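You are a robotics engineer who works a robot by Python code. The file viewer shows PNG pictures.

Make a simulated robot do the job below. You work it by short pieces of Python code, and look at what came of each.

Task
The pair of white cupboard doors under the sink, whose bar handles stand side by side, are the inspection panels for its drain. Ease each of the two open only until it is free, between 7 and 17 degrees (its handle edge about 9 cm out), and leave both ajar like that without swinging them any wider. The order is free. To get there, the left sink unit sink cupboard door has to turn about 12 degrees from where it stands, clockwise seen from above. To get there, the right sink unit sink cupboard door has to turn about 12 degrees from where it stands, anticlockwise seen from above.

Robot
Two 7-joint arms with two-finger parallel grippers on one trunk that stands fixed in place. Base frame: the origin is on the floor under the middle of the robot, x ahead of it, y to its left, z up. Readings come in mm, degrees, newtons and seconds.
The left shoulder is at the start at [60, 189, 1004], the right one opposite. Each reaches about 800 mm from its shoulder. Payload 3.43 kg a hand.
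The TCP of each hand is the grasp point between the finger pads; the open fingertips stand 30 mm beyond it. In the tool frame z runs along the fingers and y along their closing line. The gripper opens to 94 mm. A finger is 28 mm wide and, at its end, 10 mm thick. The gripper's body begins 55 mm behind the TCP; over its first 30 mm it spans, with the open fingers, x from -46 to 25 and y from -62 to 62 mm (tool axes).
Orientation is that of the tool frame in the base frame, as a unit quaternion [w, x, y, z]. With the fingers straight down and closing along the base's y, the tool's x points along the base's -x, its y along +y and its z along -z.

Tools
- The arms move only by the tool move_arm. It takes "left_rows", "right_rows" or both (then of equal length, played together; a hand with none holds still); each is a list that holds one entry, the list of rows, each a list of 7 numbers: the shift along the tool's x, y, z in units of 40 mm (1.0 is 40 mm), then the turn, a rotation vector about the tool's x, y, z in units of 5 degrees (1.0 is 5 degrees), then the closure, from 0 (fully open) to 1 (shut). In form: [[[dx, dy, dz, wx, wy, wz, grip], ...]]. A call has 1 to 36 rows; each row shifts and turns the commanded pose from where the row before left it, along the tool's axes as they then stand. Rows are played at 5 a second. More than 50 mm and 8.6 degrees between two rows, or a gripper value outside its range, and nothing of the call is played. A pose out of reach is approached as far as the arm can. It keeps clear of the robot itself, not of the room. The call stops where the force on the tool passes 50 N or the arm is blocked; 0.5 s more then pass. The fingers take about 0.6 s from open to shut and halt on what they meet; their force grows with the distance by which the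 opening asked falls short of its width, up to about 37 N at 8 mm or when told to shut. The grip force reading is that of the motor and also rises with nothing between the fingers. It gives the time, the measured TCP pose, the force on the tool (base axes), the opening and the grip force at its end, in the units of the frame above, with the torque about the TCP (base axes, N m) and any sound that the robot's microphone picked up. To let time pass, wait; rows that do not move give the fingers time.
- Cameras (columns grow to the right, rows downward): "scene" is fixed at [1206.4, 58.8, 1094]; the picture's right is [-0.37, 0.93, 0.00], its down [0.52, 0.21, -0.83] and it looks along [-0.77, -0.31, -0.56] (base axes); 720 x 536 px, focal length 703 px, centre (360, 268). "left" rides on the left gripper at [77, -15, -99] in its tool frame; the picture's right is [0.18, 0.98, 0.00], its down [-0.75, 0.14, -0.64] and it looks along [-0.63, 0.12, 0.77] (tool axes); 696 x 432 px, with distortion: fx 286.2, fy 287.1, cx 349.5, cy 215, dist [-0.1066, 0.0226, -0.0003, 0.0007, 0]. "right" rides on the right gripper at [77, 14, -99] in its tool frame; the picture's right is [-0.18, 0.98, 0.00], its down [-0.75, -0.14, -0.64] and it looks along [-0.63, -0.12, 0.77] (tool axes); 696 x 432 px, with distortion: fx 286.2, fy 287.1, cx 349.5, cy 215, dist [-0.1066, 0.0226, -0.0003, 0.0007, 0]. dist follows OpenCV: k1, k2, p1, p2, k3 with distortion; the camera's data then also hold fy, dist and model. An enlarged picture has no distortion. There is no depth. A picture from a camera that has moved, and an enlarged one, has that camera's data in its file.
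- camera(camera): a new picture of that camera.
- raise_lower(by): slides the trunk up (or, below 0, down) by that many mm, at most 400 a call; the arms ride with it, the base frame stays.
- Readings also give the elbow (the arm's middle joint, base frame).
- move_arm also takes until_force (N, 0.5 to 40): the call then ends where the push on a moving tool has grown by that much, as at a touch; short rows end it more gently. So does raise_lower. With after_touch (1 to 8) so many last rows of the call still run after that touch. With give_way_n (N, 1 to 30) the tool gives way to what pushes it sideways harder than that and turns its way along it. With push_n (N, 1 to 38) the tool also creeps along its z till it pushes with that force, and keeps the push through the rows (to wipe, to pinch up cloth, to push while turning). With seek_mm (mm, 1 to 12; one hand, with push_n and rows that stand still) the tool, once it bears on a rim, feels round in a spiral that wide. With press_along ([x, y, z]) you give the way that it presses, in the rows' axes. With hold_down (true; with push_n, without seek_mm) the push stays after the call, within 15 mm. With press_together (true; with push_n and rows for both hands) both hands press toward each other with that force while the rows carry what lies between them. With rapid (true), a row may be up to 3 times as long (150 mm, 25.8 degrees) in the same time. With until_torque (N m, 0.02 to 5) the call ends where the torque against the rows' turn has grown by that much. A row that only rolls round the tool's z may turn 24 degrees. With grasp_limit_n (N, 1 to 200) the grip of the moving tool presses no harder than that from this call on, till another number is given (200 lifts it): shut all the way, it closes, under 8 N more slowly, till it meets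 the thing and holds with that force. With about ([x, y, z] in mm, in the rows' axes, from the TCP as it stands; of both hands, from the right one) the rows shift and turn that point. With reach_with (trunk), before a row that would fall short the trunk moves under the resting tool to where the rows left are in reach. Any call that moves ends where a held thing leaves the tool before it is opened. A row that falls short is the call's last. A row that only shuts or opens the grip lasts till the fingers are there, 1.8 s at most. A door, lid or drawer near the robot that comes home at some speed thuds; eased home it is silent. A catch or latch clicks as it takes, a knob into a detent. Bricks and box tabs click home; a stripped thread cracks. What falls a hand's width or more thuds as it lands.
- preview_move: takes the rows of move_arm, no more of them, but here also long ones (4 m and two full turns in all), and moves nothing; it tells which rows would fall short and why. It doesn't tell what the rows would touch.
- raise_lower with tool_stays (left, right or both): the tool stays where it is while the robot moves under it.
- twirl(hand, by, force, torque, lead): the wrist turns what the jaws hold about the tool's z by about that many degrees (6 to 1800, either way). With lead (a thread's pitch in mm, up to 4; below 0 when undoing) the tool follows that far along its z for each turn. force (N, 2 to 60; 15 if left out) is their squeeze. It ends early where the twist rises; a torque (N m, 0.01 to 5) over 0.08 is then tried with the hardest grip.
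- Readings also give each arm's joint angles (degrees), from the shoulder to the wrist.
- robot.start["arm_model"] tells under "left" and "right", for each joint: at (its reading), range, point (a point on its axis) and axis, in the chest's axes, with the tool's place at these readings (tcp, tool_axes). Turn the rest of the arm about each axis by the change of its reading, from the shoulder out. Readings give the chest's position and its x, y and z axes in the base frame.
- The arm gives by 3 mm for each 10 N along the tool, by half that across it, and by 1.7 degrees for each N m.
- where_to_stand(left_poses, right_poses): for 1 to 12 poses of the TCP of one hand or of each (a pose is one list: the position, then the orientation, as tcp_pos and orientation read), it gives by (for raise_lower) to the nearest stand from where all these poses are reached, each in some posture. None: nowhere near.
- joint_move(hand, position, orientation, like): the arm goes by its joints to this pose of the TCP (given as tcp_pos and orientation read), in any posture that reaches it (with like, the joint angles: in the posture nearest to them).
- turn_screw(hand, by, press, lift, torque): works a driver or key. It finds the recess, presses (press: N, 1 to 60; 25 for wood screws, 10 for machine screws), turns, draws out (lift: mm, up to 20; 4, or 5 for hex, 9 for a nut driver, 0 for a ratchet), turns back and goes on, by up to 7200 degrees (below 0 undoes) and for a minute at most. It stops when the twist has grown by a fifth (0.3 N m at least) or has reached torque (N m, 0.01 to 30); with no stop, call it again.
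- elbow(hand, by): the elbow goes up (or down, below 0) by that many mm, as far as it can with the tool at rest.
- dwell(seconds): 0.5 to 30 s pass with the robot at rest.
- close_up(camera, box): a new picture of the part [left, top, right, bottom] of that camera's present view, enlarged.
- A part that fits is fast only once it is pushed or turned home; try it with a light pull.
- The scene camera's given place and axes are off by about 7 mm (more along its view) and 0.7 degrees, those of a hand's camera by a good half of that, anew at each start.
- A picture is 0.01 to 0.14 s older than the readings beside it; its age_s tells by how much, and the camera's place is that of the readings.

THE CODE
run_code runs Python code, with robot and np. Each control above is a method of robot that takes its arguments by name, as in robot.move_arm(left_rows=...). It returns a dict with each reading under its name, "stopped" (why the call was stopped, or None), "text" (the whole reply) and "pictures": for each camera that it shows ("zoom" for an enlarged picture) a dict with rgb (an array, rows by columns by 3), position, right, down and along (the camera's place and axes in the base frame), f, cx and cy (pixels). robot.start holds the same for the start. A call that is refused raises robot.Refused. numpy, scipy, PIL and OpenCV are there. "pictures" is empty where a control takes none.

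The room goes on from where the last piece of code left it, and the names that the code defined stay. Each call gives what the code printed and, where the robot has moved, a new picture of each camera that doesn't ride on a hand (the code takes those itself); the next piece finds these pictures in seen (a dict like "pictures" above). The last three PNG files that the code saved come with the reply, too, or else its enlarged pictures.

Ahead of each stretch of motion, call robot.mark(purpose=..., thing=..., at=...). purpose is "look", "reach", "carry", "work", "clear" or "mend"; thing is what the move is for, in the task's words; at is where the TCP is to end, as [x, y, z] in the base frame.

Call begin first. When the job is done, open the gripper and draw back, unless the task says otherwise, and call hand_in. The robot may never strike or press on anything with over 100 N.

Request:
begin()

```text
The code runs in /workdir/runs/start0.
t: 0.0
left_tcp_pos: [413.8, 11.5, 847.9]
left_orientation: [-0.001, 0.0, 1.0, 0.0]
left_contact_force: [0.7, -1.0, 1.2]
left_wrist_torque: [-0.03, -0.01, -0.03]
left_opening: 94.2
left_finger_force: 0.1
left_joint angles: [-26.6, 24.1, 18.5, 98.6, 0.0, 38.8, 26.6]
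left_elbow: [235.6, 102.3, 1241.3]
right_tcp_pos: [229.7, -263.9, 783.4]
right_orientation: [0.0, -0.001, 1.0, -0.001]
right_contact_force: [0.4, 0.1, 0.1]
right_wrist_torque: [-0.01, 0.0, 0.03]
right_opening: 93.9
right_finger_force: 0.1
right_joint angles: [23.8, 4.3, 37.1, 137.0, -0.1, 1.6, -23.7]
right_elbow: [192.4, -246.0, 1260.3]
trunk travel left (down, up): [-576.0, 414.0]
chest position: [1.0, -0.8, 1004.1]
chest axes: [[1.0, 0.0, -0.0011], [0.0, 1.0, 0.0008], [0.0011, -0.0008, 1.0]]
at 0 s; pictures: scene
```

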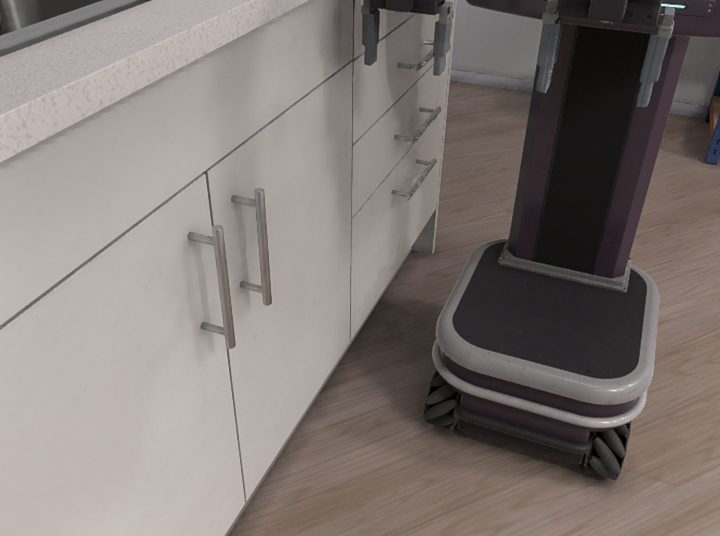

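```python
from PIL import Image
print(robot.start.keys())
print(robot.start['arm_model'])
S=robot.start['pictures']['scene']
print({k:v for k,v in S.items() if k!='rgb'})
rl=robot.camera(camera='left'); rr=robot.camera(camera='right')
print(rr['text'])
L0=rl['pictures']['left']; R0=rr['pictures']['right']
print({k:v for k,v in R0.items() if k!='rgb'})
Image.fromarray(L0['rgb']).save('L0.png'); Image.fromarray(R0['rgb']).save('R0.png')
Image.fromarray(S['rgb']).resize((1440,1072),Image.LANCZOS).save('S0.png')
```

```text
dict_keys(['stopped', 'text', 't', 'left_tcp_pos', 'left_orientation', 'left_contact_force', 'left_wrist_torque', 'left_opening', 'left_finger_force', 'left_joint angles', 'left_elbow', 'right_tcp_pos', 'right_orientation', 'right_contact_force', 'right_wrist_torque', 'right_opening', 'right_finger_force', 'right_joint angles', 'right_elbow', 'trunk travel left (down, up)', 'chest position', 'chest axes', 'pictures', 'arm_model'])
{'left': {'at': [-26.58, 24.1, 18.5, 98.59, 0.0, 38.81, 26.57], 'range': [[-129.0, 129.0], [-18.0, 155.0], [-26.0, 95.0], [2.0, 147.0], [-164.0, 164.0], [-115.0, 55.0], [-172.0, 172.0]], 'point': [[59.0, 189.5, -99.7], [58.9, 189.6, 0.3], [116.7, 160.7, 145.3], [235.6, 101.3, 238.9], [308.3, 64.9, 193.3], [411.5, 13.2, 50.1], [411.6, 13.1, -19.9]], 'axis': [[-0.0011, 0.0008, 1.0], [0.4474, 0.8943, -0.0002], [0.4474, 0.8943, -0.0002], [0.4474, 0.8943, -0.0002], [-0.5613, 0.281, 0.7784], [0.4474, 0.8943, -0.0002], [-0.001, 0.0007, 1.0]], 'slides': [False, False, False, False, False, False, False], 'tcp': [411.7, 13.0, -154.9], 'tool_axes': [[-1.0, 0.0001, -0.001], [0.0001, 1.0, -0.0007], [0.001, -0.0007, -1.0]]}, 'right': {'at': [23.78, 4.27, 37.13, 136.99, -0.12, 1.61, -23.66], 'range': [[-129.0, 129.0], [-18.0, 155.0], [-26.0,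 95.0], [2.0, 147.0], [-164.0, 164.0], [-115.0, 55.0], [-172.0, 172.0]], 'point': [[59.0, -188.1, -99.4], [58.9, -188.1, 0.6], [69.5, -192.7, 158.9], [189.3, -245.5, 255.3], [223.4, -260.5, 169.8], [228.3, -262.7, -14.1], [228.4, -262.8, -84.1]], 'axis': [[0.0011, -0.0008, -1.0], [0.4032, 0.9151, -0.0003], [0.4032, 0.9151, -0.0003], [0.4032, 0.9151, -0.0003], [0.0268, -0.0121, -0.9996], [0.4014, 0.9159, -0.0003], [0.0011, -0.0008, -1.0]], 'slides': [False, False, False, False, False, False, False], 'tcp': [228.5, -262.9, -219.1], 'tool_axes': [[-1.0, 0.0, -0.0011], [0.0, 1.0, -0.0008], [0.0011, -0.0008, -1.0]]}}
{'position': array([1206.4,   58.8, 1094. ]), 'right': array([-0.3692,  0.9294,  0.    ]), 'down': array([ 0.5187,  0.206 , -0.8298]), 'along': array([-0.7712, -0.3063, -0.5581]), 'f': 702.8, 'cx': 360.0, 'cy': 268.0, 'age_s': 0.08}
taken
{'position': array([ 153. , -249.3,  881.6]), 'right': array([1.850e-01, 9.827e-01, 8.000e-04]), 'down': array([ 0.7545, -0.1425,  0.6407]), 'along': array([ 0.6297, -0.118 , -0.7677]), 'f': 286.2, 'cx': 349.5, 'cy': 215.0, 'fy': 287.1, 'dist': array([-0.1066,  0.0226, -0.0003,  0.0007,  0.    ]), 'model': 'radial', 'age_s': 0.022}
at 0 s; pictures: L0.png, R0.png, S0.png
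```

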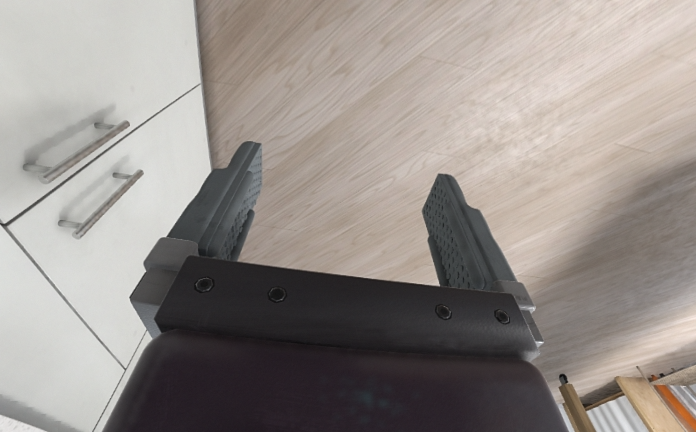

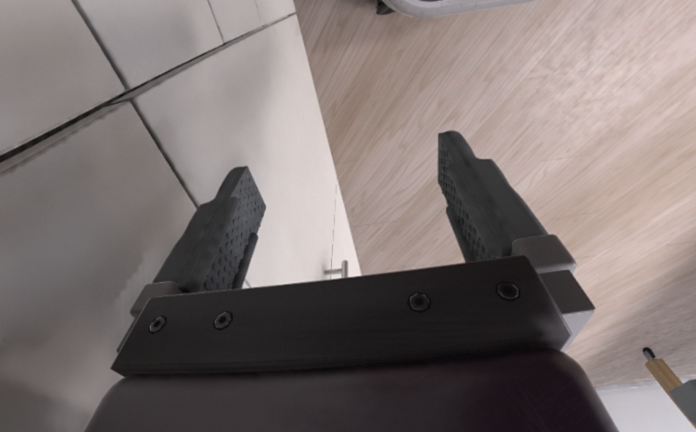

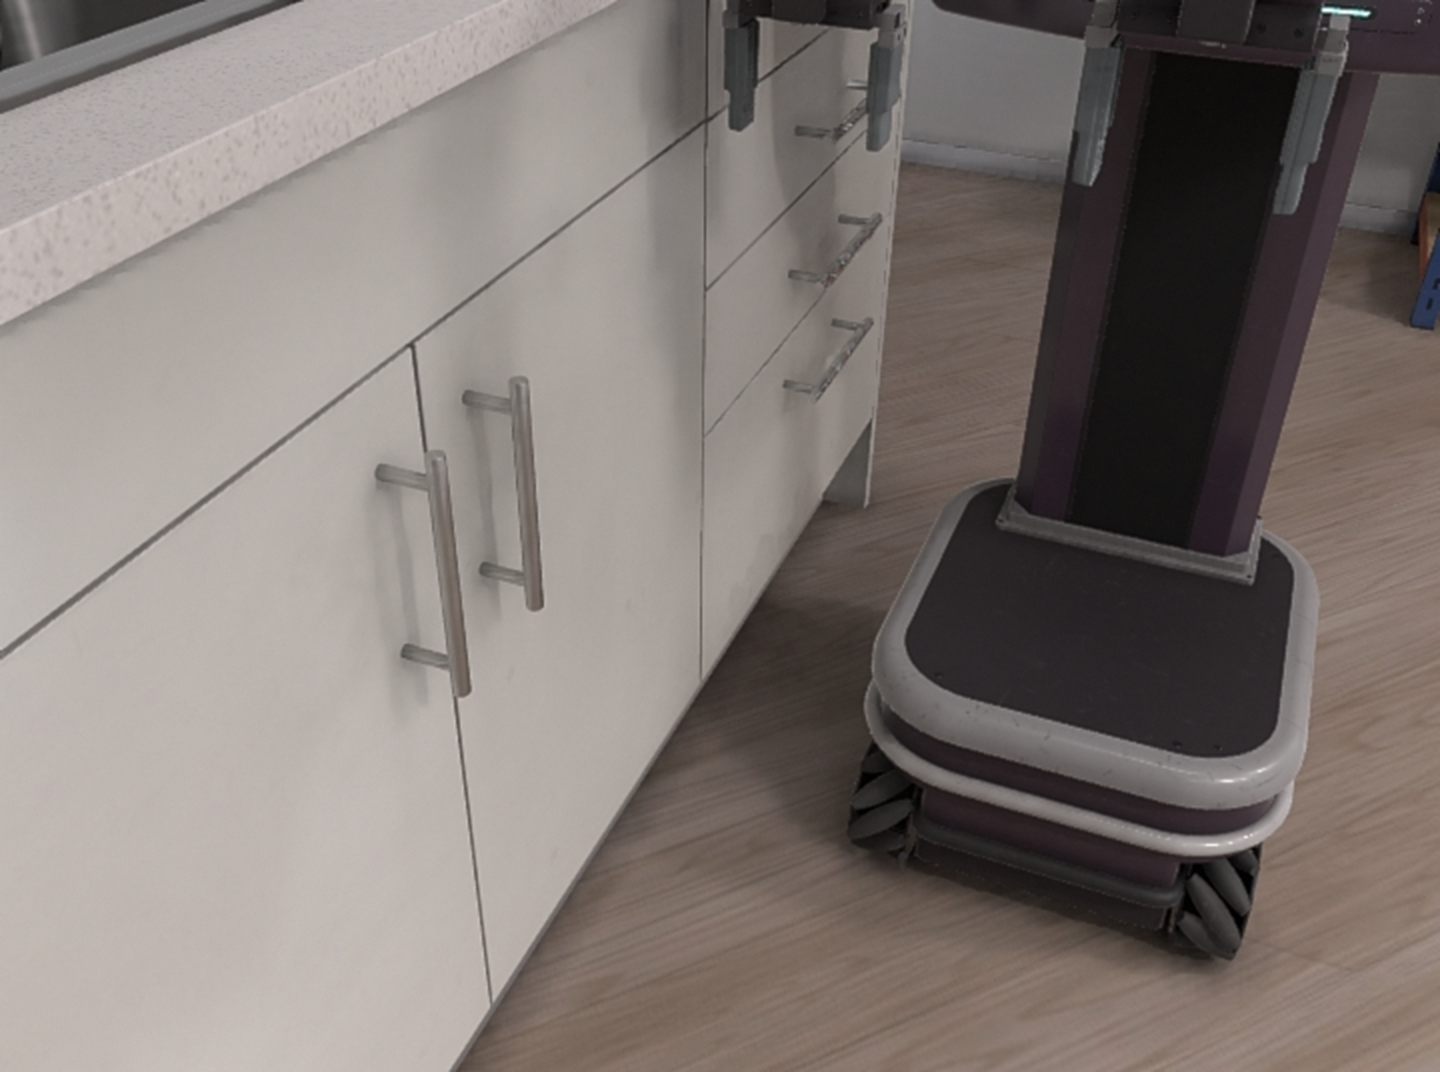

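```python
z1=robot.close_up(camera='scene',box=[160,160,320,360])['pictures']['zoom']
z2=robot.close_up(camera='left',box=[0,90,200,260])['pictures']['zoom']
z3=robot.close_up(camera='right',box=[290,230,390,300])['pictures']['zoom']
for n,z in (('z1',z1),('z2',z2),('z3',z3)):
    print(z['rgb'].shape,{k:v for k,v in z.items() if k!='rgb'})
    Image.fromarray(z['rgb']).save(n+'.png')
```

```text
(536, 720, 3) {'position': array([1206.4,   58.8, 1094. ]), 'right': array([-0.3692,  0.9294,  0.    ]), 'down': array([ 0.5187,  0.206 , -0.8298]), 'along': array([-0.7712, -0.3063, -0.5581]), 'f': 1883.6, 'cx': 681.6, 'cy': 289.4, 'age_s': 0.08}
(434, 696, 3) {'position': array([336.3,  -3.6, 946.3]), 'right': array([-0.1848,  0.9827,  0.0012]), 'down': array([0.7542, 0.1411, 0.6414]), 'along': array([ 0.6301,  0.1195, -0.7672]), 'f': 640.9, 'cx': 906.1, 'cy': 318.9, 'age_s': 0.049}
(434, 696, 3) {'position': array([ 153. , -249.3,  881.6]), 'right': array([1.850e-01, 9.827e-01, 8.000e-04]), 'down': array([ 0.7545, -0.1425,  0.6407]), 'along': array([ 0.6297, -0.118 , -0.7677]), 'f': 1748.0, 'cx': 407.4, 'cy': -91.3, 'age_s': 0.022}
at 0 s; pictures: z1.png, z2.png, z3.png
```

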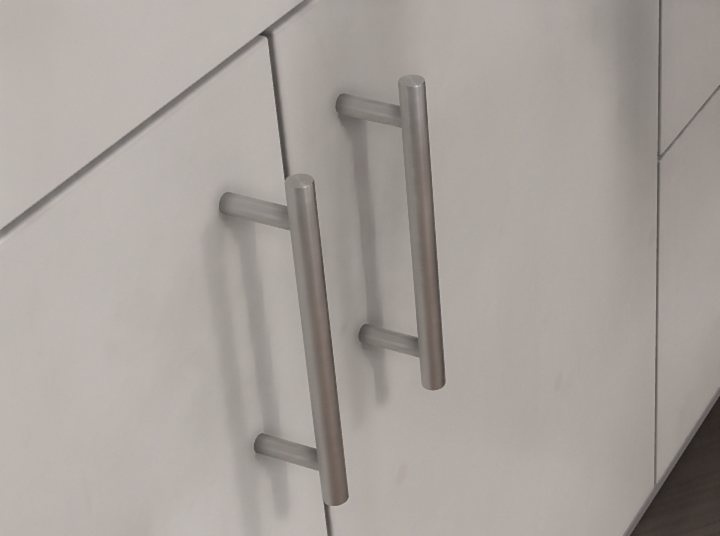

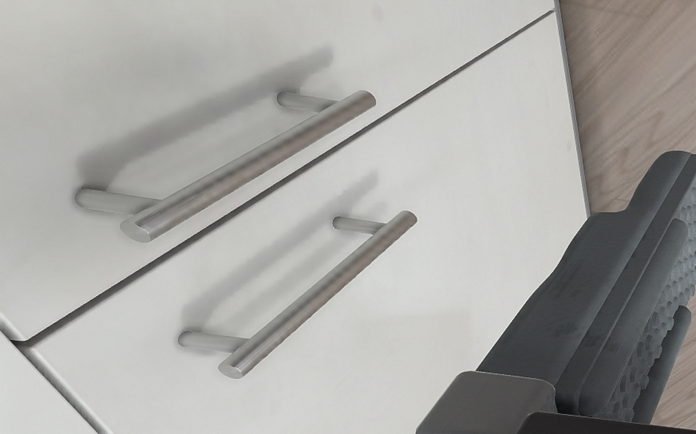

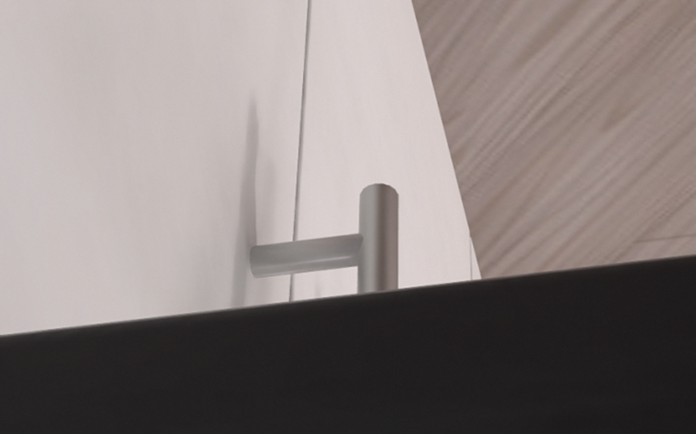

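```python
import cv2
def ray(P,u,v):
    if 'dist' in P and P.get('dist') is not None:
        K=np.array([[P['f'],0,P['cx']],[0,P.get('fy',P['f']),P['cy']],[0,0,1]])
        x,y=cv2.undistortPointsIter(np.array([[[u,v]]],float),K,np.array(P['dist']),None,None,(3,100,1e-9))[0,0]
    else:
        x=(u-P['cx'])/P['f']; y=(v-P['cy'])/P['f']
    d=np.array(P['along'])+x*np.array(P['right'])+y*np.array(P['down'])
    return np.array(P['position'],float), d/np.linalg.norm(d)
def tri(*rs):
    A=np.zeros((3,3));b=np.zeros(3)
    for o,d in rs:
        M=np.eye(3)-np.outer(d,d);A+=M;b+=M@o
    p=np.linalg.solve(A,b)
    return p.round(1),[round(float(np.linalg.norm(np.cross(p-o,d))),1) for o,d in rs]
def proj(P,p):
    q=np.array(p)-P['position']; x=q@P['right']/(q@P['along']); y=q@P['down']/(q@P['along'])
    if P.get('dist') is not None:
        k1,k2,p1,p2,k3=P['dist'];r2=x*x+y*y;s=1+k1*r2+k2*r2*r2
        x,y=x*s+2*p1*x*y+p2*(r2+2*x*x),y*s+p1*(r2+2*y*y)+2*p2*x*y
    return np.array([P['cx']+P['f']*x,P['cy']+P.get('fy',P['f'])*y])
pts={'near top':((412,81),(134,231)),'near bot':((433.5,383),(367,99)),
'far top':((300,181),(230,370)),'far bot':((336,498),(409,217)),
'near post top':((341,104),(82,197)),'near post bot':((364,334),(282,98)),
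'far post top':((225,204),(184,339)),'far post bot':((259,444),(337,223)),
'seam top':((267,34),(22,345))}
for k,(a,b) in pts.items(): print(k,tri(ray(z1,*a),ray(z2,*b)))
print('near bot 3',tri(ray(z1,433.5,383),ray(z2,367,99),ray(z3,379,194)))
print('near post bot 3',tri(ray(z1,364,334),ray(z2,282,98),ray(z3,253,261)))
print('seam bot',tri(ray(S,246,501),ray(z2,555,10)))
print('hinge top',tri(ray(S,353,61),ray(R0,130,95)))
print('hinge bot',tri(ray(S,351,341),ray(R0,296,13)))
```

```text
near top (array([ 556. , -325.4,  698.8]), [5.4, 5.4])
near bot (array([ 558.1, -326.3,  533. ]), [5.4, 5.4])
far top (array([ 648.3, -327. ,  697.4]), [5.6, 5.6])
far bot (array([ 650.3, -327.8,  531.2]), [5.4, 5.4])
near post top (array([ 556.3, -363.5,  679.5]), [5.6, 5.6])
near post bot (array([ 557.3, -364.1,  551.9]), [5.5, 5.5])
far post top (array([ 649.5, -365. ,  678.3]), [5.7, 5.7])
far post bot (array([ 650.6, -365.5,  551.1]), [5.8, 5.8])
seam top (array([ 602.8, -365.9,  734.8]), [6.2, 6.2])
near bot 3 (array([ 556. , -330.2,  528.9]), [5.2, 7.4, 4.2])
near post bot 3 (array([ 555.4, -368.2,  548.5]), [5.0, 7.4, 4.0])
seam bot (array([ 605.3, -367. ,  162.2]), [8.1, 8.1])
hinge top (array([ 170.7, -364.8,  741.1]), [0.2, 0.2])
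hinge bot (array([ 171.5, -370.8,  158.4]), [1.4, 1.4])
at 0 s; pictures: none, as the robot has not moved
```

```python
z4=robot.close_up(camera='scene',box=[330,0,490,120])['pictures']['zoom']
z5=robot.close_up(camera='scene',box=[520,0,680,120])['pictures']['zoom']
z6=robot.close_up(camera='left',box=[0,300,180,432])['pictures']['zoom']
for n,z in (('z4',z4),('z5',z5),('z6',z6)):
    print(z['rgb'].shape,{k:v for k,v in z.items() if k!='rgb'})
    Image.fromarray(z['rgb']).save(n+'.png')
for z,t in ((z4,robot.start['right_tcp_pos']),(z5,robot.start['left_tcp_pos'])):
    for sy in (-1,1):
        print(proj(z,np.array(t)+[0,sy*47,-30]),proj(z,np.array(t)+[0,sy*57,-30]))
```

```text
(536, 720, 3) {'position': array([1206.4,   58.8, 1094. ]), 'right': array([-0.3692,  0.9294,  0.    ]), 'down': array([ 0.5187,  0.206 , -0.8298]), 'along': array([-0.7712, -0.3063, -0.5581]), 'f': 3139.3, 'cx': 136.7, 'cy': 1197.1, 'age_s': 0.08}
(536, 720, 3) {'position': array([1206.4,   58.8, 1094. ]), 'right': array([-0.3692,  0.9294,  0.    ]), 'down': array([ 0.5187,  0.206 , -0.8298]), 'along': array([-0.7712, -0.3063, -0.5581]), 'f': 3139.3, 'cx': -712.0, 'cy': 1197.1, 'age_s': 0.08}
(434, 696, 3) {'position': array([336.3,  -3.6, 946.3]), 'right': array([-0.1848,  0.9827,  0.0012]), 'down': array([0.7542, 0.1411, 0.6414]), 'along': array([ 0.6301,  0.1195, -0.7672]), 'f': 783.5, 'cx': 1107.7, 'cy': -243.8, 'age_s': 0.049}
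[187.20665885 305.30154231] [159.52569732 301.77634249]
[455.47251899 339.46548427] [484.89863621 343.21293153]
[ 98.2339351  400.88157381] [ 58.52650566 395.82929324]
[487.01732613 450.34946434] [530.10545513 455.83189722]
at 0 s; pictures: z4.png, z5.png, z6.png
```

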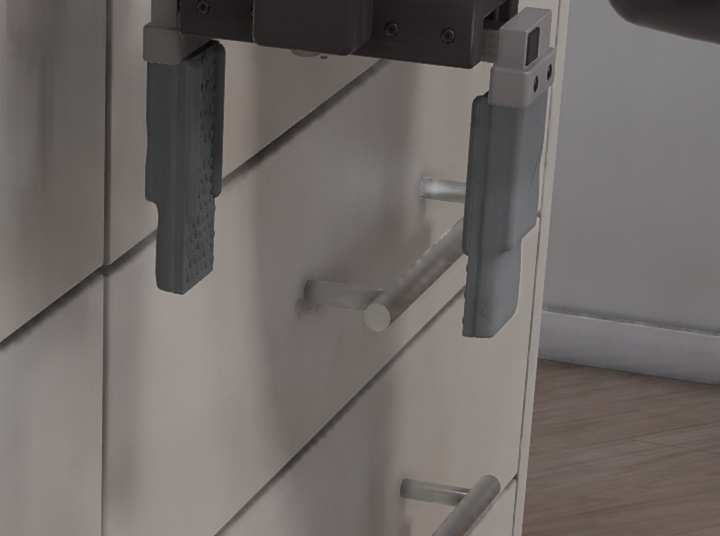

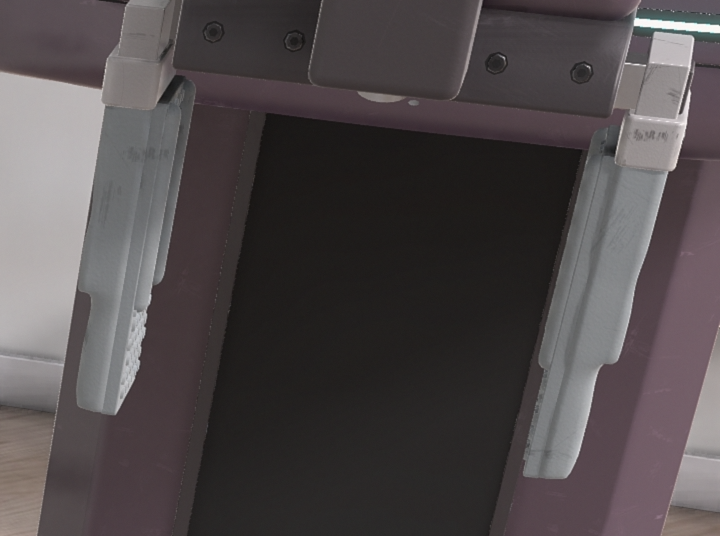

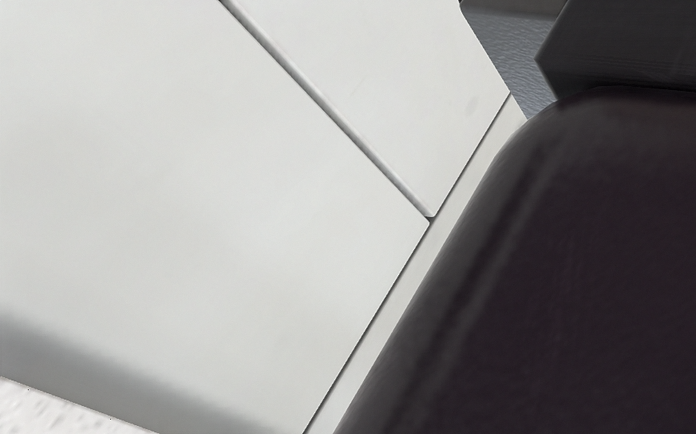

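```python
from scipy.optimize import least_squares
from scipy.spatial.transform import Rotation as Rot, Slerp
def corr(P,c):
    # correction in the camera's own frame
    B=np.array([P['right'],P['down'],P['along']]).T
    B2=B@Rot.from_rotvec(np.radians(c[3:6])).as_matrix()
    Q=dict(P);Q['position']=np.array(P['position'])+B@c[:3];Q['right'],Q['down'],Q['along']=B2.T
    return Q
def model(g):
    x0,y0,yaw,W,zt,zb,a,b,zc,hl,pl,hw,hz=g[:13]
    Rz=Rot.from_euler('z',yaw,degrees=True).as_matrix()
    f=lambda x,y,z:Rz@np.array([x,y,0])+[x0,y0,z]
    m={'seam top':f(0,0,zt),'seam bot':f(0,0,zb),'hinge top':f(-W,0,zt),'hinge bot':f(-W,0,zb),'fhinge top':f(W,0,zt),'fhinge bot':f(W,0,zb)}
    for n,s in(('near',-1),('far',1)):
        m[n+' top']=f(s*a,b,zc+hl);m[n+' bot']=f(s*a,b,zc-hl);m[n+' post top']=f(s*a,0,zc+pl);m[n+' post bot']=f(s*a,0,zc-pl)
    for h in('left','right'):
        for s in(-1,1): m[h+str(s)]=np.array(robot.start[h+'_tcp_pos'])+[hw,s*47,-hz]
    return m
obs=[]
for k,(a,b) in pts.items(): obs+= [(0,z1,k,a,1.5),(1,z2,k,b,1.5)]
obs+=[(2,z3,'near bot',(379,194),3),(2,z3,'near post bot',(253,261),3),(0,S,'seam bot',(246,501),1),(1,z2,'seam bot',(555,10),1.5),
(0,z4,'hinge top',(106,269),2),(2,R0,'hinge top',(130,95),1.5),(0,S,'hinge bot',(351,341),1),(2,R0,'hinge bot',(296,13),1),
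(1,z6,'fhinge top',(431,220),2),(1,z6,'fhinge bot',(511,93),2),
(0,z4,'right-1',(183,294),4),(0,z4,'right1',(463,336),4),(0,z5,'left-1',(116,414),5),(0,z5,'left1',(524,475),5)]
g0=np.array([603,-366,0,432,737,160,46,38,615,83,64,11,30.])
sig=np.array([5,5,8,.5,.5,.5]+[3,3,4,.3,.3,.3]*2)
def res(v):
    g=v[:13];c=v[13:].reshape(3,6);m=model(g);r=[]
    for ci,P,k,uv,s in obs: r+=list((proj(corr(P,c[ci]),m[k])-uv)/s)
    return np.r_[r,v[13:]/sig,(g[11]-11)/2,(g[12]-30)/1]
sol=least_squares(res,np.r_[g0,np.zeros(18)])
cov=np.linalg.inv(sol.jac.T@sol.jac)
np.set_printoptions(suppress=True,precision=2,linewidth=160)
print(sol.x[:13]);print(np.sqrt(np.diag(cov))[:13]);print(sol.x[13:].reshape(3,6));print(sol.cost,np.abs(sol.fun).max())
G=sol.x[:13];C=sol.x[13:].reshape(3,6);M=model(G)
for k,v in M.items():print(k,v)
# counter edge
Sc=corr(S,C[0])
def at_y(r,y): o,d=r; return o+d*(y-o[1])/d[1]
for y in(-360,-350,-340,-330):
    print(y,'low',at_y(ray(Sc,0,162),y),at_y(ray(Sc,308,0),y),'L',at_y(ray(corr(z6,C[1]),0,377),y),at_y(ray(corr(z6,C[1]),160,433),y),'top',at_y(ray(Sc,0,115),y))
```

```text
[ 639.7  -340.65    2.51  503.66  744.26  311.44   46.9    34.46  638.83   73.76   56.55    6.79   32.55]
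[2.31 1.87 0.17 2.7  1.41 3.29 0.32 0.35 1.69 0.47 0.39 1.93 0.94]
[[-35.86  72.15  50.15   4.94   2.2    0.28]
 [-36.07  27.75  -6.54   2.88   5.26  -5.21]
 [ 35.23  -9.58 -78.75  -3.39  -0.56  -2.57]]
14460.503923436738 111.3473478301555
seam top [ 639.7  -340.65  744.26]
seam bot [ 639.7  -340.65  311.44]
hinge top [ 136.52 -362.74  744.26]
hinge bot [ 136.52 -362.74  311.44]
fhinge top [1142.88 -318.56  744.26]
fhinge bot [1142.88 -318.56  311.44]
near top [ 591.34 -308.29  712.59]
near bot [ 591.34 -308.29  565.07]
near post top [ 592.85 -342.71  695.38]
near post bot [ 592.85 -342.71  582.28]
far top [ 685.05 -304.17  712.59]
far bot [ 685.05 -304.17  565.07]
far post top [ 686.56 -338.6   695.38]
far post bot [ 686.56 -338.6   582.28]
left-1 [420.59 -35.5  815.35]
left1 [420.59  58.5  815.35]
right-1 [ 236.49 -310.9   750.85]
right1 [ 236.49 -216.9   750.85]
-360 low [ 868.83 -360.    831.73] [ 333.19 -360.    868.1 ] L [ 904.65 -360.    852.89] [1055.03 -360.    840.19] top [ 859.53 -360.    862.16]
-350 low [ 877.91 -350.    836.26] [ 356.19 -350.    871.69] L [ 887.84 -350.    856.48] [1033.57 -350.    844.17] top [ 868.85 -350.    865.9 ]
-340 low [ 886.99 -340.    840.79] [ 379.18 -340.    875.27] L [ 871.02 -340.    860.06] [1012.12 -340.    848.14] top [ 878.17 -340.    869.64]
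-330 low [ 896.07 -330.    845.32] [ 402.17 -330.    878.86] L [ 854.21 -330.    863.64] [ 990.67 -330.    852.12] top [ 887.49 -330.    873.38]
at 0 s; pictures: none, as the robot has not moved
```

```python
obs=[o for o in obs if o[2]!='fhinge bot']
sol=least_squares(res,np.r_[g0,np.zeros(18)])
cov=np.linalg.inv(sol.jac.T@sol.jac)
print(sol.x[:13]);print(np.sqrt(np.diag(cov))[:13]);print(sol.x[13:].reshape(3,6));print(sol.cost,np.abs(sol.fun).max())
G=sol.x[:13];C=sol.x[13:].reshape(3,6);M=model(G)
for i,o in enumerate(obs): print(o[0],o[2],sol.fun[2*i:2*i+2])
for k,v in M.items():print(k,v)
Sc=corr(S,C[0])
for y in(-360,-350,-340,-330):
    print(y,'low',at_y(ray(Sc,0,162),y),at_y(ray(Sc,308,0),y),'L',at_y(ray(corr(z6,C[1]),0,377),y),at_y(ray(corr(z6,C[1]),160,433),y),'top',at_y(ray(Sc,0,115),y))
```

```text
[ 600.32 -368.86   -0.14  425.84  733.86  156.66   46.51   38.34  612.85   83.48   64.03   12.63   30.34]
[2.18 1.95 0.18 2.37 1.56 4.46 0.32 0.4  1.89 0.54 0.45 1.91 0.94]
[[-2.52 -6.14 13.35 -0.5   0.13 -0.82]
 [ 0.77 -0.82 -7.49  0.19 -0.32 -0.09]
 [ 2.26  0.96  2.44 -0.07  0.03 -0.01]]
16.52641287965207 1.8813480840067314
0 near top [-0.31  0.47]
1 near top [ 0.04 -0.04]
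0 near bot [0.74 0.33]
1 near bot [-0.14 -0.95]
0 far top [-0.63  0.79]
1 far top [-0.42  0.79]
0 far bot [0.34 0.06]
1 far bot [-0.03 -0.13]
0 near post top [-0.88 -0.17]
1 near post top [ 0.39 -0.15]
0 near post bot [-0.67 -0.44]
1 near post bot [-0.02 -0.09]
0 far post top [-0.73 -0.45]
1 far post top [-0.44 -0.39]
0 far post bot [-0.01 -0.23]
1 far post bot [-0.32 -0.66]
0 seam top [ 1.88 -0.74]
1 seam top [0.48 0.65]
2 near bot [0.22 0.28]
2 near post bot [-0.21 -0.1 ]
0 seam bot [0.66 0.52]
1 seam bot [0.13 0.05]
0 hinge top [-0.18  0.57]
2 hinge top [0.29 0.01]
0 hinge bot [-0.1  -0.69]
2 hinge bot [-0.21 -0.19]
1 fhinge top [0.28 0.68]
0 right-1 [1.08 0.45]
0 right1 [-0.36 -0.1 ]
0 left-1 [ 0.53 -0.18]
0 left1 [-0.94 -0.72]
seam top [ 600.32 -368.86  733.86]
seam bot [ 600.32 -368.86  156.66]
hinge top [ 174.48 -367.85  733.86]
hinge bot [ 174.48 -367.85  156.66]
fhinge top [1026.15 -369.86  733.86]
fhinge bot [1026.15 -369.86  156.66]
near top [ 553.9  -330.4   696.32]
near bot [ 553.9  -330.4   529.37]
near post top [ 553.81 -368.75  676.88]
near post bot [ 553.81 -368.75  548.82]
far top [ 646.92 -330.62  696.32]
far bot [ 646.92 -330.62  529.37]
far post top [ 646.83 -368.97  676.88]
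far post bot [ 646.83 -368.97  548.82]
left-1 [426.43 -35.5  817.56]
left1 [426.43  58.5  817.56]
right-1 [ 242.33 -310.9   753.06]
right1 [ 242.33 -216.9   753.06]
-360 low [ 862.2  -360.    864.56] [ 347.18 -360.    864.34] L [ 785.75 -360.    872.71] [ 892.85 -360.    872.02] top [ 850.84 -360.    896.11]
-350 low [ 870.27 -350.    870.08] [ 367.77 -350.    869.87] L [ 772.98 -350.    874.92] [ 877.07 -350.    874.25] top [ 859.18 -350.    900.87]
-340 low [ 878.33 -340.    875.6 ] [ 388.37 -340.    875.4 ] L [ 760.21 -340.    877.14] [ 861.29 -340.    876.49] top [ 867.53 -340.    905.62]
-330 low [ 886.4  -330.    881.13] [ 408.96 -330.    880.93] L [ 747.43 -330.    879.35] [ 845.5  -330.    878.72] top [ 875.87 -330.    910.38]
at 0 s; pictures: none, as the robot has not moved
```

```python
AM=robot.start['arm_model']['right']
at=np.array(AM['at']);rng=np.array(AM['range']);PT=np.array(AM['point']);AX=np.array(AM['axis']);AX/=np.linalg.norm(AX,axis=1)[:,None]
def fk(q,cz=1004.1):
    R=np.eye(3);t=np.zeros(3);P=[]
    for i in range(7):
        P.append(R@PT[i]+t)
        Ri=Rot.from_rotvec(AX[i]*np.radians(q[i]-at[i])).as_matrix()
        t=t+R@(PT[i]-Ri@PT[i]);R=R@Ri
    c=np.array([1,-.8,cz])
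    return R@np.array(AM['tcp'])+t+c,R@np.array(AM['tool_axes']).T,np.array(P)+c
def ik(p,R,cz,q0):
    def f(q):
        a,B,_=fk(q,cz);return np.r_[a-p,300*Rot.from_matrix(B@R.T).as_rotvec(),0.02*(q-q0)]
    s=least_squares(f,np.clip(q0,rng[:,0]+1.01,rng[:,1]-1.01),bounds=(rng[:,0]+1,rng[:,1]-1))
    return s.x,np.linalg.norm(s.fun[:6])
def ori(yaw,pitch):
    y,p=np.radians([yaw,pitch]);h=np.array([np.sin(y),-np.cos(y),0])
    z=h*np.cos(p)+np.array([0,0,-np.sin(p)]);Y=np.array([np.cos(y),np.sin(y),0]);return np.c_[np.cross(Y,z),Y,z]
print(ori(90,90))
def rotz(a):return Rot.from_euler('z',a,degrees=True).as_matrix()
HF=np.array([1026,-372,0.]);HN=np.array([175,-371,0.])
for dz in(0,-150,-200,-250):
  for yaw,pitch in((25,15),(30,15),(30,30)):
    print('dz',dz,'yaw',yaw,'pitch',pitch)
    for nm,b,H,a in(('far',[647,-330.6,635],HF,-12),('near',[554,-330.4,635],HN,12)):
        q=np.array([0,60,20,40,80,-70,0.])
        for an in(0,a):
            R=ori(yaw,pitch);p=np.array(b)-8*R[:,2]
            p=H+rotz(an)@(p-H);R=rotz(an)@R
            best=min((ik(p,R,1004+dz,np.array([0,60,20,40,s*80,-70,j7])) for s in(1,-1) for j7 in (-80,80)),key=lambda x:x[1])
            print('   ',nm,an,best[0].round(0),round(best[1],1),fk(best[0],1004+dz)[2][[3,5]].round(0).tolist())
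```

```text
[[-1.  0.  0.]
 [ 0.  1. -0.]
 [-0.  0. -1.]]
dz 0 yaw 25 pitch 15
    far 0 [ -5. 115.  -2.  19.  88. -65. -51.] 0.1 [[336.0, -164.0, 844.0], [560.0, -144.0, 690.0]]
    far -12 [-13. 119. -12.  20. 102. -76. -55.] 50.2 [[334.0, -123.0, 850.0], [566.0, -68.0, 719.0]]
    near 0 [ -6.  78.  43.  36.  79. -69. -23.] 0.0 [[331.0, -159.0, 926.0], [467.0, -144.0, 690.0]]
    near 12 [-16.  79.  29.  64.  71. -72.  -8.] 0.0 [[345.0, -108.0, 953.0], [413.0, -88.0, 690.0]]
dz 0 yaw 30 pitch 15
    far 0 [ -4. 101.  16.  21.  81. -62. -42.] 0.0 [[340.0, -168.0, 870.0], [544.0, -152.0, 690.0]]
    far -12 [-13. 120. -12.  20.  99. -74. -55.] 37.4 [[332.0, -124.0, 846.0], [563.0, -69.0, 712.0]]
    near 0 [ -5.  75.  47.  38.  72. -68. -19.] 0.0 [[328.0, -164.0, 933.0], [451.0, -152.0, 690.0]]
    near 12 [-15.  77.  32.  67.  64. -73.  -4.] 0.0 [[344.0, -114.0, 957.0], [400.0, -100.0, 690.0]]
dz 0 yaw 30 pitch 30
    far 0 [ -2.  86.  25.  29.  91. -50. -48.] 0.0 [[354.0, -178.0, 926.0], [555.0, -171.0, 742.0]]
    far -12 [-11. 115. -12.  20. 113. -67. -63.] 19.4 [[345.0, -132.0, 867.0], [586.0, -83.0, 751.0]]
    near 0 [ -3.  63.  51.  45.  76. -52. -24.] 0.0 [[332.0, -176.0, 981.0], [462.0, -171.0, 742.0]]
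    near 12 [-12.  68.  31.  75.  63. -57.  -6.] 0.0 [[352.0, -128.0, 1007.0], [414.0, -115.0, 742.0]]
dz -150 yaw 25 pitch 15
    far 0 [ -5.  64.  34.  40.  86. -66. -44.] 0.0 [[354.0, -163.0, 868.0], [560.0, -144.0, 690.0]]
    far -12 [-14. 106. -12.  20. 104. -84. -67.] 2.7 [[360.0, -115.0, 767.0], [615.0, -53.0, 691.0]]
    near 0 [ -6.  55.  27.  80.  77. -70. -18.] 0.0 [[350.0, -157.0, 936.0], [467.0, -144.0, 690.0]]
    near 12 [-16.  50.  31.  89.  72. -71. -10.] 0.0 [[333.0, -111.0, 950.0], [413.0, -88.0, 690.0]]
dz -150 yaw 30 pitch 15
    far 0 [ -4.  60.  38.  44.  79. -62. -39.] 0.0 [[349.0, -167.0, 880.0], [544.0, -152.0, 690.0]]
    far -12 [-14.  86.  12.  25. 100. -78. -59.] 0.0 [[362.0, -115.0, 809.0], [600.0, -57.0, 690.0]]
    near 0 [ -5.  52.  29.  84.  70. -69. -15.] 0.0 [[347.0, -162.0, 942.0], [451.0, -152.0, 690.0]]
    near 12 [-15.  48.  33.  92.  65. -71.  -7.] 0.0 [[331.0, -118.0, 953.0], [400.0, -100.0, 690.0]]
dz -150 yaw 30 pitch 30
    far 0 [ -2.  54.  35.  49.  93. -50. -51.] 0.0 [[347.0, -178.0, 918.0], [555.0, -171.0, 742.0]]
    far -12 [-12.  75.  16.  31. 113. -69. -63.] 0.0 [[365.0, -127.0, 858.0], [607.0, -77.0, 742.0]]
    near 0 [ -3.  34.  51.  69.  80. -51. -31.] 0.0 [[309.0, -177.0, 967.0], [462.0, -171.0, 742.0]]
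    near 12 [-12.  42.  28.  98.  67. -54. -14.] 0.0 [[321.0, -135.0, 997.0], [414.0, -115.0, 742.0]]
dz -200 yaw 25 pitch 15
    far 0 [ -5.  55.  35.  46.  86. -65. -46.] 0.0 [[348.0, -163.0, 860.0], [560.0, -144.0, 690.0]]
    far -12 [-14.  85.   7.  24. 104. -84. -65.] 0.0 [[366.0, -114.0, 777.0], [618.0, -52.0, 690.0]]
    near 0 [ -6.  47.  25.  86.  78. -69. -22.] 0.0 [[336.0, -158.0, 929.0], [467.0, -144.0, 690.0]]
    near 12 [-16.  42.  29.  95.  73. -70. -14.] 0.0 [[317.0, -116.0, 944.0], [413.0, -88.0, 690.0]]
dz -200 yaw 30 pitch 15
    far 0 [ -4.  51.  39.  50.  80. -62. -42.] 0.0 [[341.0, -168.0, 872.0], [544.0, -152.0, 690.0]]
    far -12 [-14.  74.  18.  31. 101. -78. -59.] 0.0 [[361.0, -115.0, 807.0], [600.0, -57.0, 690.0]]
    near 0 [ -5.  45.  27.  90.  71. -68. -18.] 0.0 [[332.0, -163.0, 935.0], [451.0, -152.0, 690.0]]
    near 12 [-15.  40.  30.  98.  66. -70. -11.] 0.0 [[314.0, -122.0, 948.0], [400.0, -100.0, 690.0]]
dz -200 yaw 30 pitch 30
    far 0 [ -2.  47.  34.  54.  95. -50. -55.] 0.0 [[338.0, -179.0, 906.0], [555.0, -171.0, 742.0]]
    far -12 [-12.  67.  18.  36. 114. -70. -66.] 0.0 [[361.0, -127.0, 848.0], [607.0, -77.0, 742.0]]
    near 0 [ -3.  27.  48.  75.  84. -51. -36.] 0.0 [[293.0, -178.0, 956.0], [462.0, -171.0, 742.0]]
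    near 12 [-12.  35.  25. 103.  71. -52. -20.] 0.0 [[299.0, -139.0, 988.0], [414.0, -115.0, 742.0]]
dz -250 yaw 25 pitch 15
    far 0 [ -5.  48.  34.  51.  88. -65. -49.] 0.0 [[339.0, -164.0, 848.0], [560.0, -144.0, 690.0]]
    far -12 [-14.  75.  12.  28. 104. -84. -66.] 0.0 [[365.0, -114.0, 771.0], [618.0, -52.0, 690.0]]
    near 0 [ -6.  28.  47.  73.  82. -67. -33.] 0.0 [[296.0, -163.0, 902.0], [467.0, -144.0, 690.0]]
    near 12 [-16.  34.  26. 100.  75. -69. -19.] 0.0 [[295.0, -122.0, 934.0], [413.0, -88.0, 690.0]]
dz -250 yaw 30 pitch 15
    far 0 [ -4.  44.  38.  54.  82. -61. -46.] 0.0 [[331.0, -168.0, 859.0], [544.0, -152.0, 690.0]]
    far -12 [-14.  66.  20.  35. 101. -79. -61.] 0.0 [[357.0, -116.0, 797.0], [600.0, -57.0, 690.0]]
    near 0 [ -5.  37.  25.  94.  73. -66. -23.] 0.0 [[312.0, -165.0, 924.0], [451.0, -152.0, 690.0]]
    near 12 [-15.  32.  27. 103.  68. -68. -16.] 0.0 [[291.0, -128.0, 939.0], [400.0, -100.0, 690.0]]
dz -250 yaw 30 pitch 30
    far 0 [ -2.  41.  31.  58.  99. -51. -61.] 0.0 [[326.0, -179.0, 890.0], [555.0, -171.0, 742.0]]
    far -12 [-12.  60.  18.  38. 115. -72. -69.] 0.0 [[354.0, -129.0, 831.0], [607.0, -77.0, 742.0]]
    near 0 [ -3.  21.  43.  80.  88. -50. -43.] 0.0 [[275.0, -179.0, 940.0], [462.0, -171.0, 742.0]]
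    near 12 [-12.  14.  47.  89.  81. -49. -36.] 0.0 [[249.0, -149.0, 956.0], [414.0, -115.0, 742.0]]
at 0 s; pictures: none, as the robot has not moved
```

```python
def q2R(q): return Rot.from_quat([q[1],q[2],q[3],q[0]]).as_matrix()
def R2q(R): x,y,z,w=Rot.from_matrix(R).as_quat(); return [w,x,y,z]
def pose(r,h='right'): return np.array(r[h+'_tcp_pos'],float),q2R(r[h+'_orientation'])
def rows_of(p0,R0,poses,grips):
    out=[]
    if np.isscalar(grips): grips=[grips]*len(poses)
    for (p,R),g in zip(poses,grips):
        out.append([float(v) for v in np.r_[R0.T@(p-p0)/40,np.degrees(Rot.from_matrix(R0.T@R).as_rotvec())/5,g]]);p0,R0=p,R
    return out
def plan(yf,pf,yn,pn,z,turn=1):
    W=[]
    for b,H,a,yaw,pitch in(([647,-330.6,z],HF,-12,yf,pf),([554,-330.4,z],HN,12,yn,pn)):
        R=ori(yaw,pitch);p=np.array(b)-14*R[:,2]
        p2=H+rotz(a)@(p-H);R2=rotz(a*turn)@R
        W+=[(p-60*R[:,2],R),(p,R),(p2,R2),(p2-45*R2[:,2],R2)]
    return W
p0,R0_=pose(robot.start)
for nm,dz,W in(('A',0,plan(30,35,25,35,640,0)),('B',180,plan(27,20,22,20,635))):
    W=[(p+[0,0,dz],R) for p,R in W]
    try: print(nm,robot.preview_move(right_rows=[rows_of(p0,R0_,W,.6)])['text'])
    except robot.Refused as e: print(e)
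W=plan(27,20,22,20,635)
print(robot.where_to_stand(right_poses=[[float(v) for v in list(p)+R2q(R)] for p,R in W])['text'])
```

```text
A right hand would fall short: row 1, 8 (row 1: the arm would meet the robot's body; short by 376.0 mm and 75.0 degrees; the last pose is in reach with the trunk moved by 100.0 mm; with reach_with the robot looks for a place from which the rows are in reach)
B right hand would fall short: row 1, 2, 3, 4, 5, 6, 7, 8 (row 1: the arm would meet the robot's body; short by 371.0 mm and 87.0 degrees; the last pose is in reach with the trunk moved by 200.0 mm; with reach_with the robot looks for a place from which the rows are in reach)
by: None
at 0 s; pictures: scene
```

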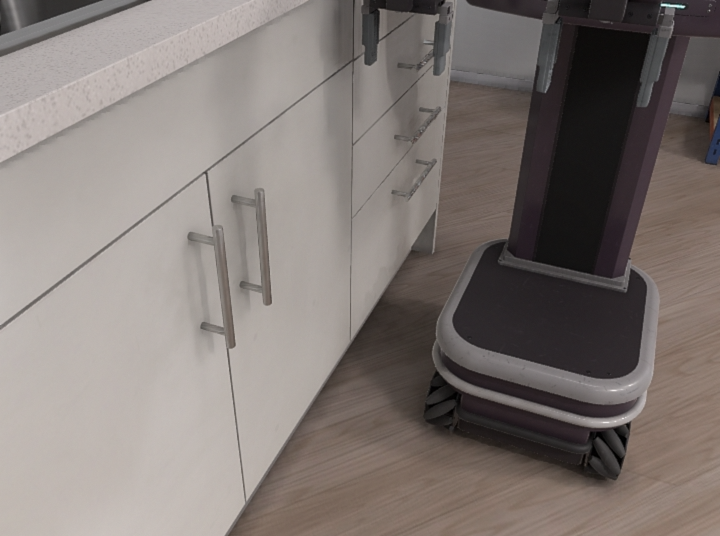

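```python
pL,RL=pose(robot.start,'left')
DZ=180
W=plan(27,20,22,20,635)
for p,R in W:
    q,e=ik(p,R,1004-DZ,np.array([0,50,25,60,80,-70,-40.]));print(p,q.round(0),round(e,1),fk(q,1004-DZ)[2][[3,5]].round(0).tolist())
def bez(P,t):
    P=[np.array(p,float) for p in P]
    while len(P)>1:P=[a+(b-a)*t for a,b in zip(P,P[1:])]
    return P[0]
ease=lambda t:0.5*t+0.5*(3*t*t-2*t**3)
def reach_path(n=16):
    pe=W[0][0]+[0,0,DZ]-20*W[0][1][:,2]
    out=[]
    for i in range(1,n+1):
        t=ease(i/n)
        out.append((bez([p0,[400,-215,785],pe],t),ori(90+(27-90)*t**1.3,90+(20-90)*t**0.9)))
    return out
RP=reach_path()
q=at.copy()
for p,R in RP:
    q,e=ik(p,R,1004,q);print(p.round(0),q.round(0),round(e,1),fk(q)[2][[3,5]].round(0).tolist())
full=RP+[(p+[0,0,DZ],R) for p,R in W]
rr_=rows_of(p0,R0_,full,.6)
print(np.linalg.norm(np.array(rr_)[:16,:3],axis=1)*40,np.linalg.norm(np.array(rr_)[:16,3:6],axis=1)*5)
for dy in(0,80,130,180):
    LP=[(pL+np.array([0,dy,0])*ease(min(1,i/12)),RL) for i in range(1,len(full)+1)]
    print(dy,robot.preview_move(right_rows=[rr_],left_rows=[rows_of(pL,RL,LP,0)])['text'])
```

```text
[ 615.43 -268.64  660.31] [-11.  51.  28.  64.  90. -65. -40.] 0.0 [[340.0, -134.0, 924.0], [528.0, -97.0, 730.0]]
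[ 641.03 -318.88  639.79] [ -5.  58.  25.  58.  86. -61. -43.] 0.0 [[355.0, -164.0, 896.0], [554.0, -147.0, 710.0]]
[ 660.48 -240.    639.79] [-14.  82.   5.  34. 107. -79. -61.] 0.0 [[368.0, -113.0, 820.0], [611.0, -54.0, 710.0]]
[ 649.54 -199.15  655.18] [-18.  79.   6.  35. 109. -82. -60.] 0.0 [[361.0, -91.0, 833.0], [600.0, -13.0, 725.0]]
[ 527.95 -265.93  660.31] [-14.  38.  36.  80.  92. -69. -27.] 0.0 [[312.0, -124.0, 959.0], [456.0, -87.0, 730.0]]
[ 549.07 -318.2   639.79] [ -7.  43.  36.  75.  85. -65. -28.] 0.0 [[328.0, -157.0, 938.0], [477.0, -140.0, 710.0]]
[ 529.92 -241.58  639.79] [-16.  36.  41.  84.  80. -65. -20.] 0.0 [[305.0, -116.0, 954.0], [422.0, -82.0, 710.0]]
[ 506.27 -206.53  655.18] [-23.  32.  41.  88.  86. -67. -20.] 0.0 [[288.0, -93.0, 970.0], [399.0, -47.0, 725.0]]
[ 242. -260.  784.] [ 23.  12.  28. 143. -13.  -6.  -9.] 0.0 [[208.0, -251.0, 1260.0], [229.0, -260.0, 988.0]]
[ 259. -256.  784.] [ 21.  12.  28. 143. -14. -10.  -5.] 0.0 [[211.0, -247.0, 1259.0], [232.0, -255.0, 987.0]]
[ 278. -252.  785.] [ 19.  12.  28. 142. -11. -15.  -2.] 0.0 [[215.0, -241.0, 1258.0], [236.0, -248.0, 986.0]]
[ 300. -248.  787.] [ 16.  12.  30. 140.  -7. -19.  -1.] 0.0 [[220.0, -233.0, 1255.0], [242.0, -239.0, 983.0]]
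[ 325. -244.  789.] [ 12.  13.  30. 139.  -0. -24.   0.] 0.0 [[226.0, -223.0, 1251.0], [251.0, -228.0, 979.0]]
[ 352. -240.  792.] [  7.  14.  31. 136.   8. -28.   1.] 0.0 [[235.0, -211.0, 1246.0], [263.0, -215.0, 975.0]]
[ 380. -238.  796.] [  3.  17.  30. 133.  17. -33.   0.] 0.0 [[245.0, -198.0, 1240.0], [278.0, -200.0, 969.0]]
[ 409. -236.  800.] [ -2.  20.  29. 130.  28. -36.  -1.] 0.0 [[256.0, -183.0, 1233.0], [297.0, -183.0, 963.0]]
[ 439. -236.  805.] [ -5.  24.  27. 126.  39. -40.  -3.] 0.0 [[267.0, -169.0, 1224.0], [319.0, -165.0, 956.0]]
[ 468. -237.  811.] [ -8.  28.  25. 120.  50. -43.  -7.] 0.0 [[280.0, -156.0, 1214.0], [346.0, -147.0, 949.0]]
[ 497. -238.  818.] [-11.  33.  21. 115.  60. -46. -12.] 0.0 [[292.0, -145.0, 1202.0], [375.0, -130.0, 942.0]]
[ 524. -240.  824.] [-12.  38.  18. 108.  69. -50. -17.] 0.0 [[304.0, -137.0, 1188.0], [407.0, -115.0, 936.0]]
[ 550. -243.  831.] [-13.  44.  15. 101.  77. -54. -22.] 0.0 [[317.0, -130.0, 1172.0], [439.0, -102.0, 930.0]]
[ 572. -246.  837.] [-13.  49.  12.  94.  83. -59. -28.] 0.0 [[328.0, -126.0, 1156.0], [469.0, -92.0, 925.0]]
[ 592. -249.  843.] [-13.  54.   9.  87.  87. -62. -32.] 0.0 [[338.0, -123.0, 1139.0], [497.0, -85.0, 921.0]]
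[ 607. -252.  847.] [-13.  58.   7.  81.  90. -66. -36.] 0.0 [[346.0, -121.0, 1124.0], [519.0, -80.0, 917.0]]
[13.08 16.78 20.01 22.8  25.14 27.06 28.53 29.55 30.08 30.07 29.49 28.26 26.35 23.7  20.28 16.07] [3.72 4.27 4.99 5.65 6.23 6.71 7.08 7.32 7.44 7.4  7.22 6.87 6.36 5.68 4.82 3.8 ]
0 right hand would fall short: row 2, 3, 4, 5, 6, 7, 8, 9, 10, 11, 12, 13, 14, 15, 16, 17, 18, 19, 20, 21, 22, 23, 24 (row 2: the arm would meet the robot's body; short by 10.0 mm and 3.0 degrees; the last pose is in reach with the trunk moved by 200.0 mm; with reach_with the robot looks for a place from which the rows are in reach)
80 right hand would fall short: row 2, 3, 4, 5, 6, 7, 8, 9, 10, 11, 12, 13, 14, 15, 16, 17, 18, 19, 20, 21, 22, 23, 24 (row 2: the arm would meet the robot's body; short by 10.0 mm and 3.0 degrees; the last pose is in reach with the trunk moved by 200.0 mm; with reach_with the robot looks for a place from which the rows are in reach)
130 right hand would fall short: row 2, 3, 4, 5, 6, 7, 8, 9, 10, 11, 12, 13, 14, 15, 16, 17, 18, 19, 20, 21, 22, 23, 24 (row 2: the arm would meet the robot's body; short by 10.0 mm and 3.0 degrees; the last pose is in reach with the trunk moved by 200.0 mm; with reach_with the robot looks for a place from which the rows are in reach)
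180 right hand would fall short: row 2, 3, 4, 5, 6, 7, 8, 9, 10, 11, 12, 13, 14, 15, 16, 17, 18, 19, 20, 21, 22, 23, 24 (row 2: the arm would meet the robot's body; short by 10.0 mm and 3.0 degrees; the last pose is in reach with the trunk moved by 200.0 mm; with reach_with the robot looks for a place from which the rows are in reach)
at 0 s; pictures: scene
```

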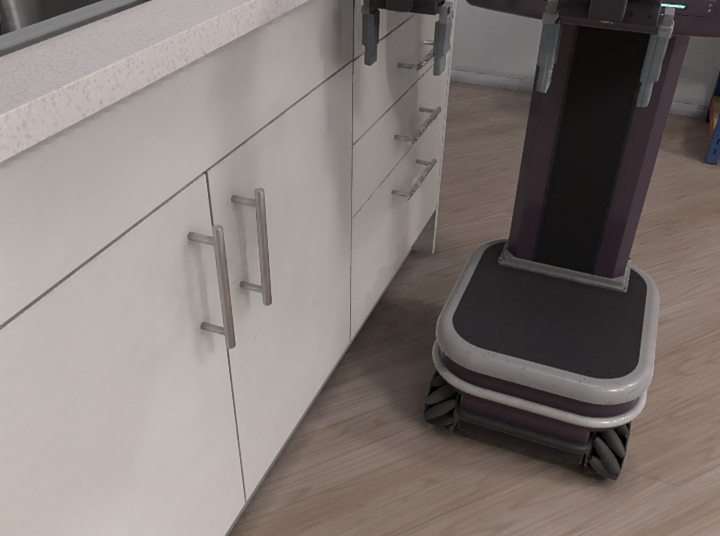

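```python
def reach_path(n=16,t0=0.15):
    pe=W[0][0]+[0,0,DZ]-20*W[0][1][:,2]
    out=[]
    for i in range(1,n+1):
        t=ease(i/n);u=max(0,(t-t0)/(1-t0))
        out.append((bez([p0,[420,-225,785],pe],t),ori(90+(27-90)*u**1.3,90+(20-90)*u**1.0)))
    return out
for t0 in(0.1,0.2,0.3):
  RP=reach_path(16,t0)
  full=RP+[(p+[0,0,DZ],R) for p,R in W]
  rr_=rows_of(p0,R0_,full,.6)
  print(t0,np.linalg.norm(np.array(rr_)[:16,3:6],axis=1).max()*5)
  for dy in(0,80,130,180):
    LP=[(pL+np.array([0,dy,0])*ease(min(1,i/12)),RL) for i in range(1,len(full)+1)]
    print(dy,robot.preview_move(right_rows=[rr_],left_rows=[rows_of(pL,RL,LP,0)])['text'])
```

```text
0.1 8.361667641549662
0 right hand would fall short: row 23, 24 (row 23: the arm would meet the other arm; short by 12.0 mm and 2.0 degrees; the last pose is in reach with the trunk moved by 200.0 mm; with reach_with the robot looks for a place from which the rows are in reach)
80 every row is in reach
130 every row is in reach
180 every row is in reach
0.2 9.272581705552312
0 right hand would fall short: row 23, 24 (row 23: the arm would meet the other arm; short by 11.0 mm and 2.0 degrees; the last pose is in reach with the trunk moved by 200.0 mm; with reach_with the robot looks for a place from which the rows are in reach)
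80 every row is in reach
130 every row is in reach
180 every row is in reach
0.3 10.386502856702819
0 right hand would fall short: row 23, 24 (row 23: the arm would meet the other arm; short by 12.0 mm and 2.0 degrees; the last pose is in reach with the trunk moved by 200.0 mm; with reach_with the robot looks for a place from which the rows are in reach)
80 every row is in reach
130 every row is in reach
180 every row is in reach
at 0 s; pictures: scene
```

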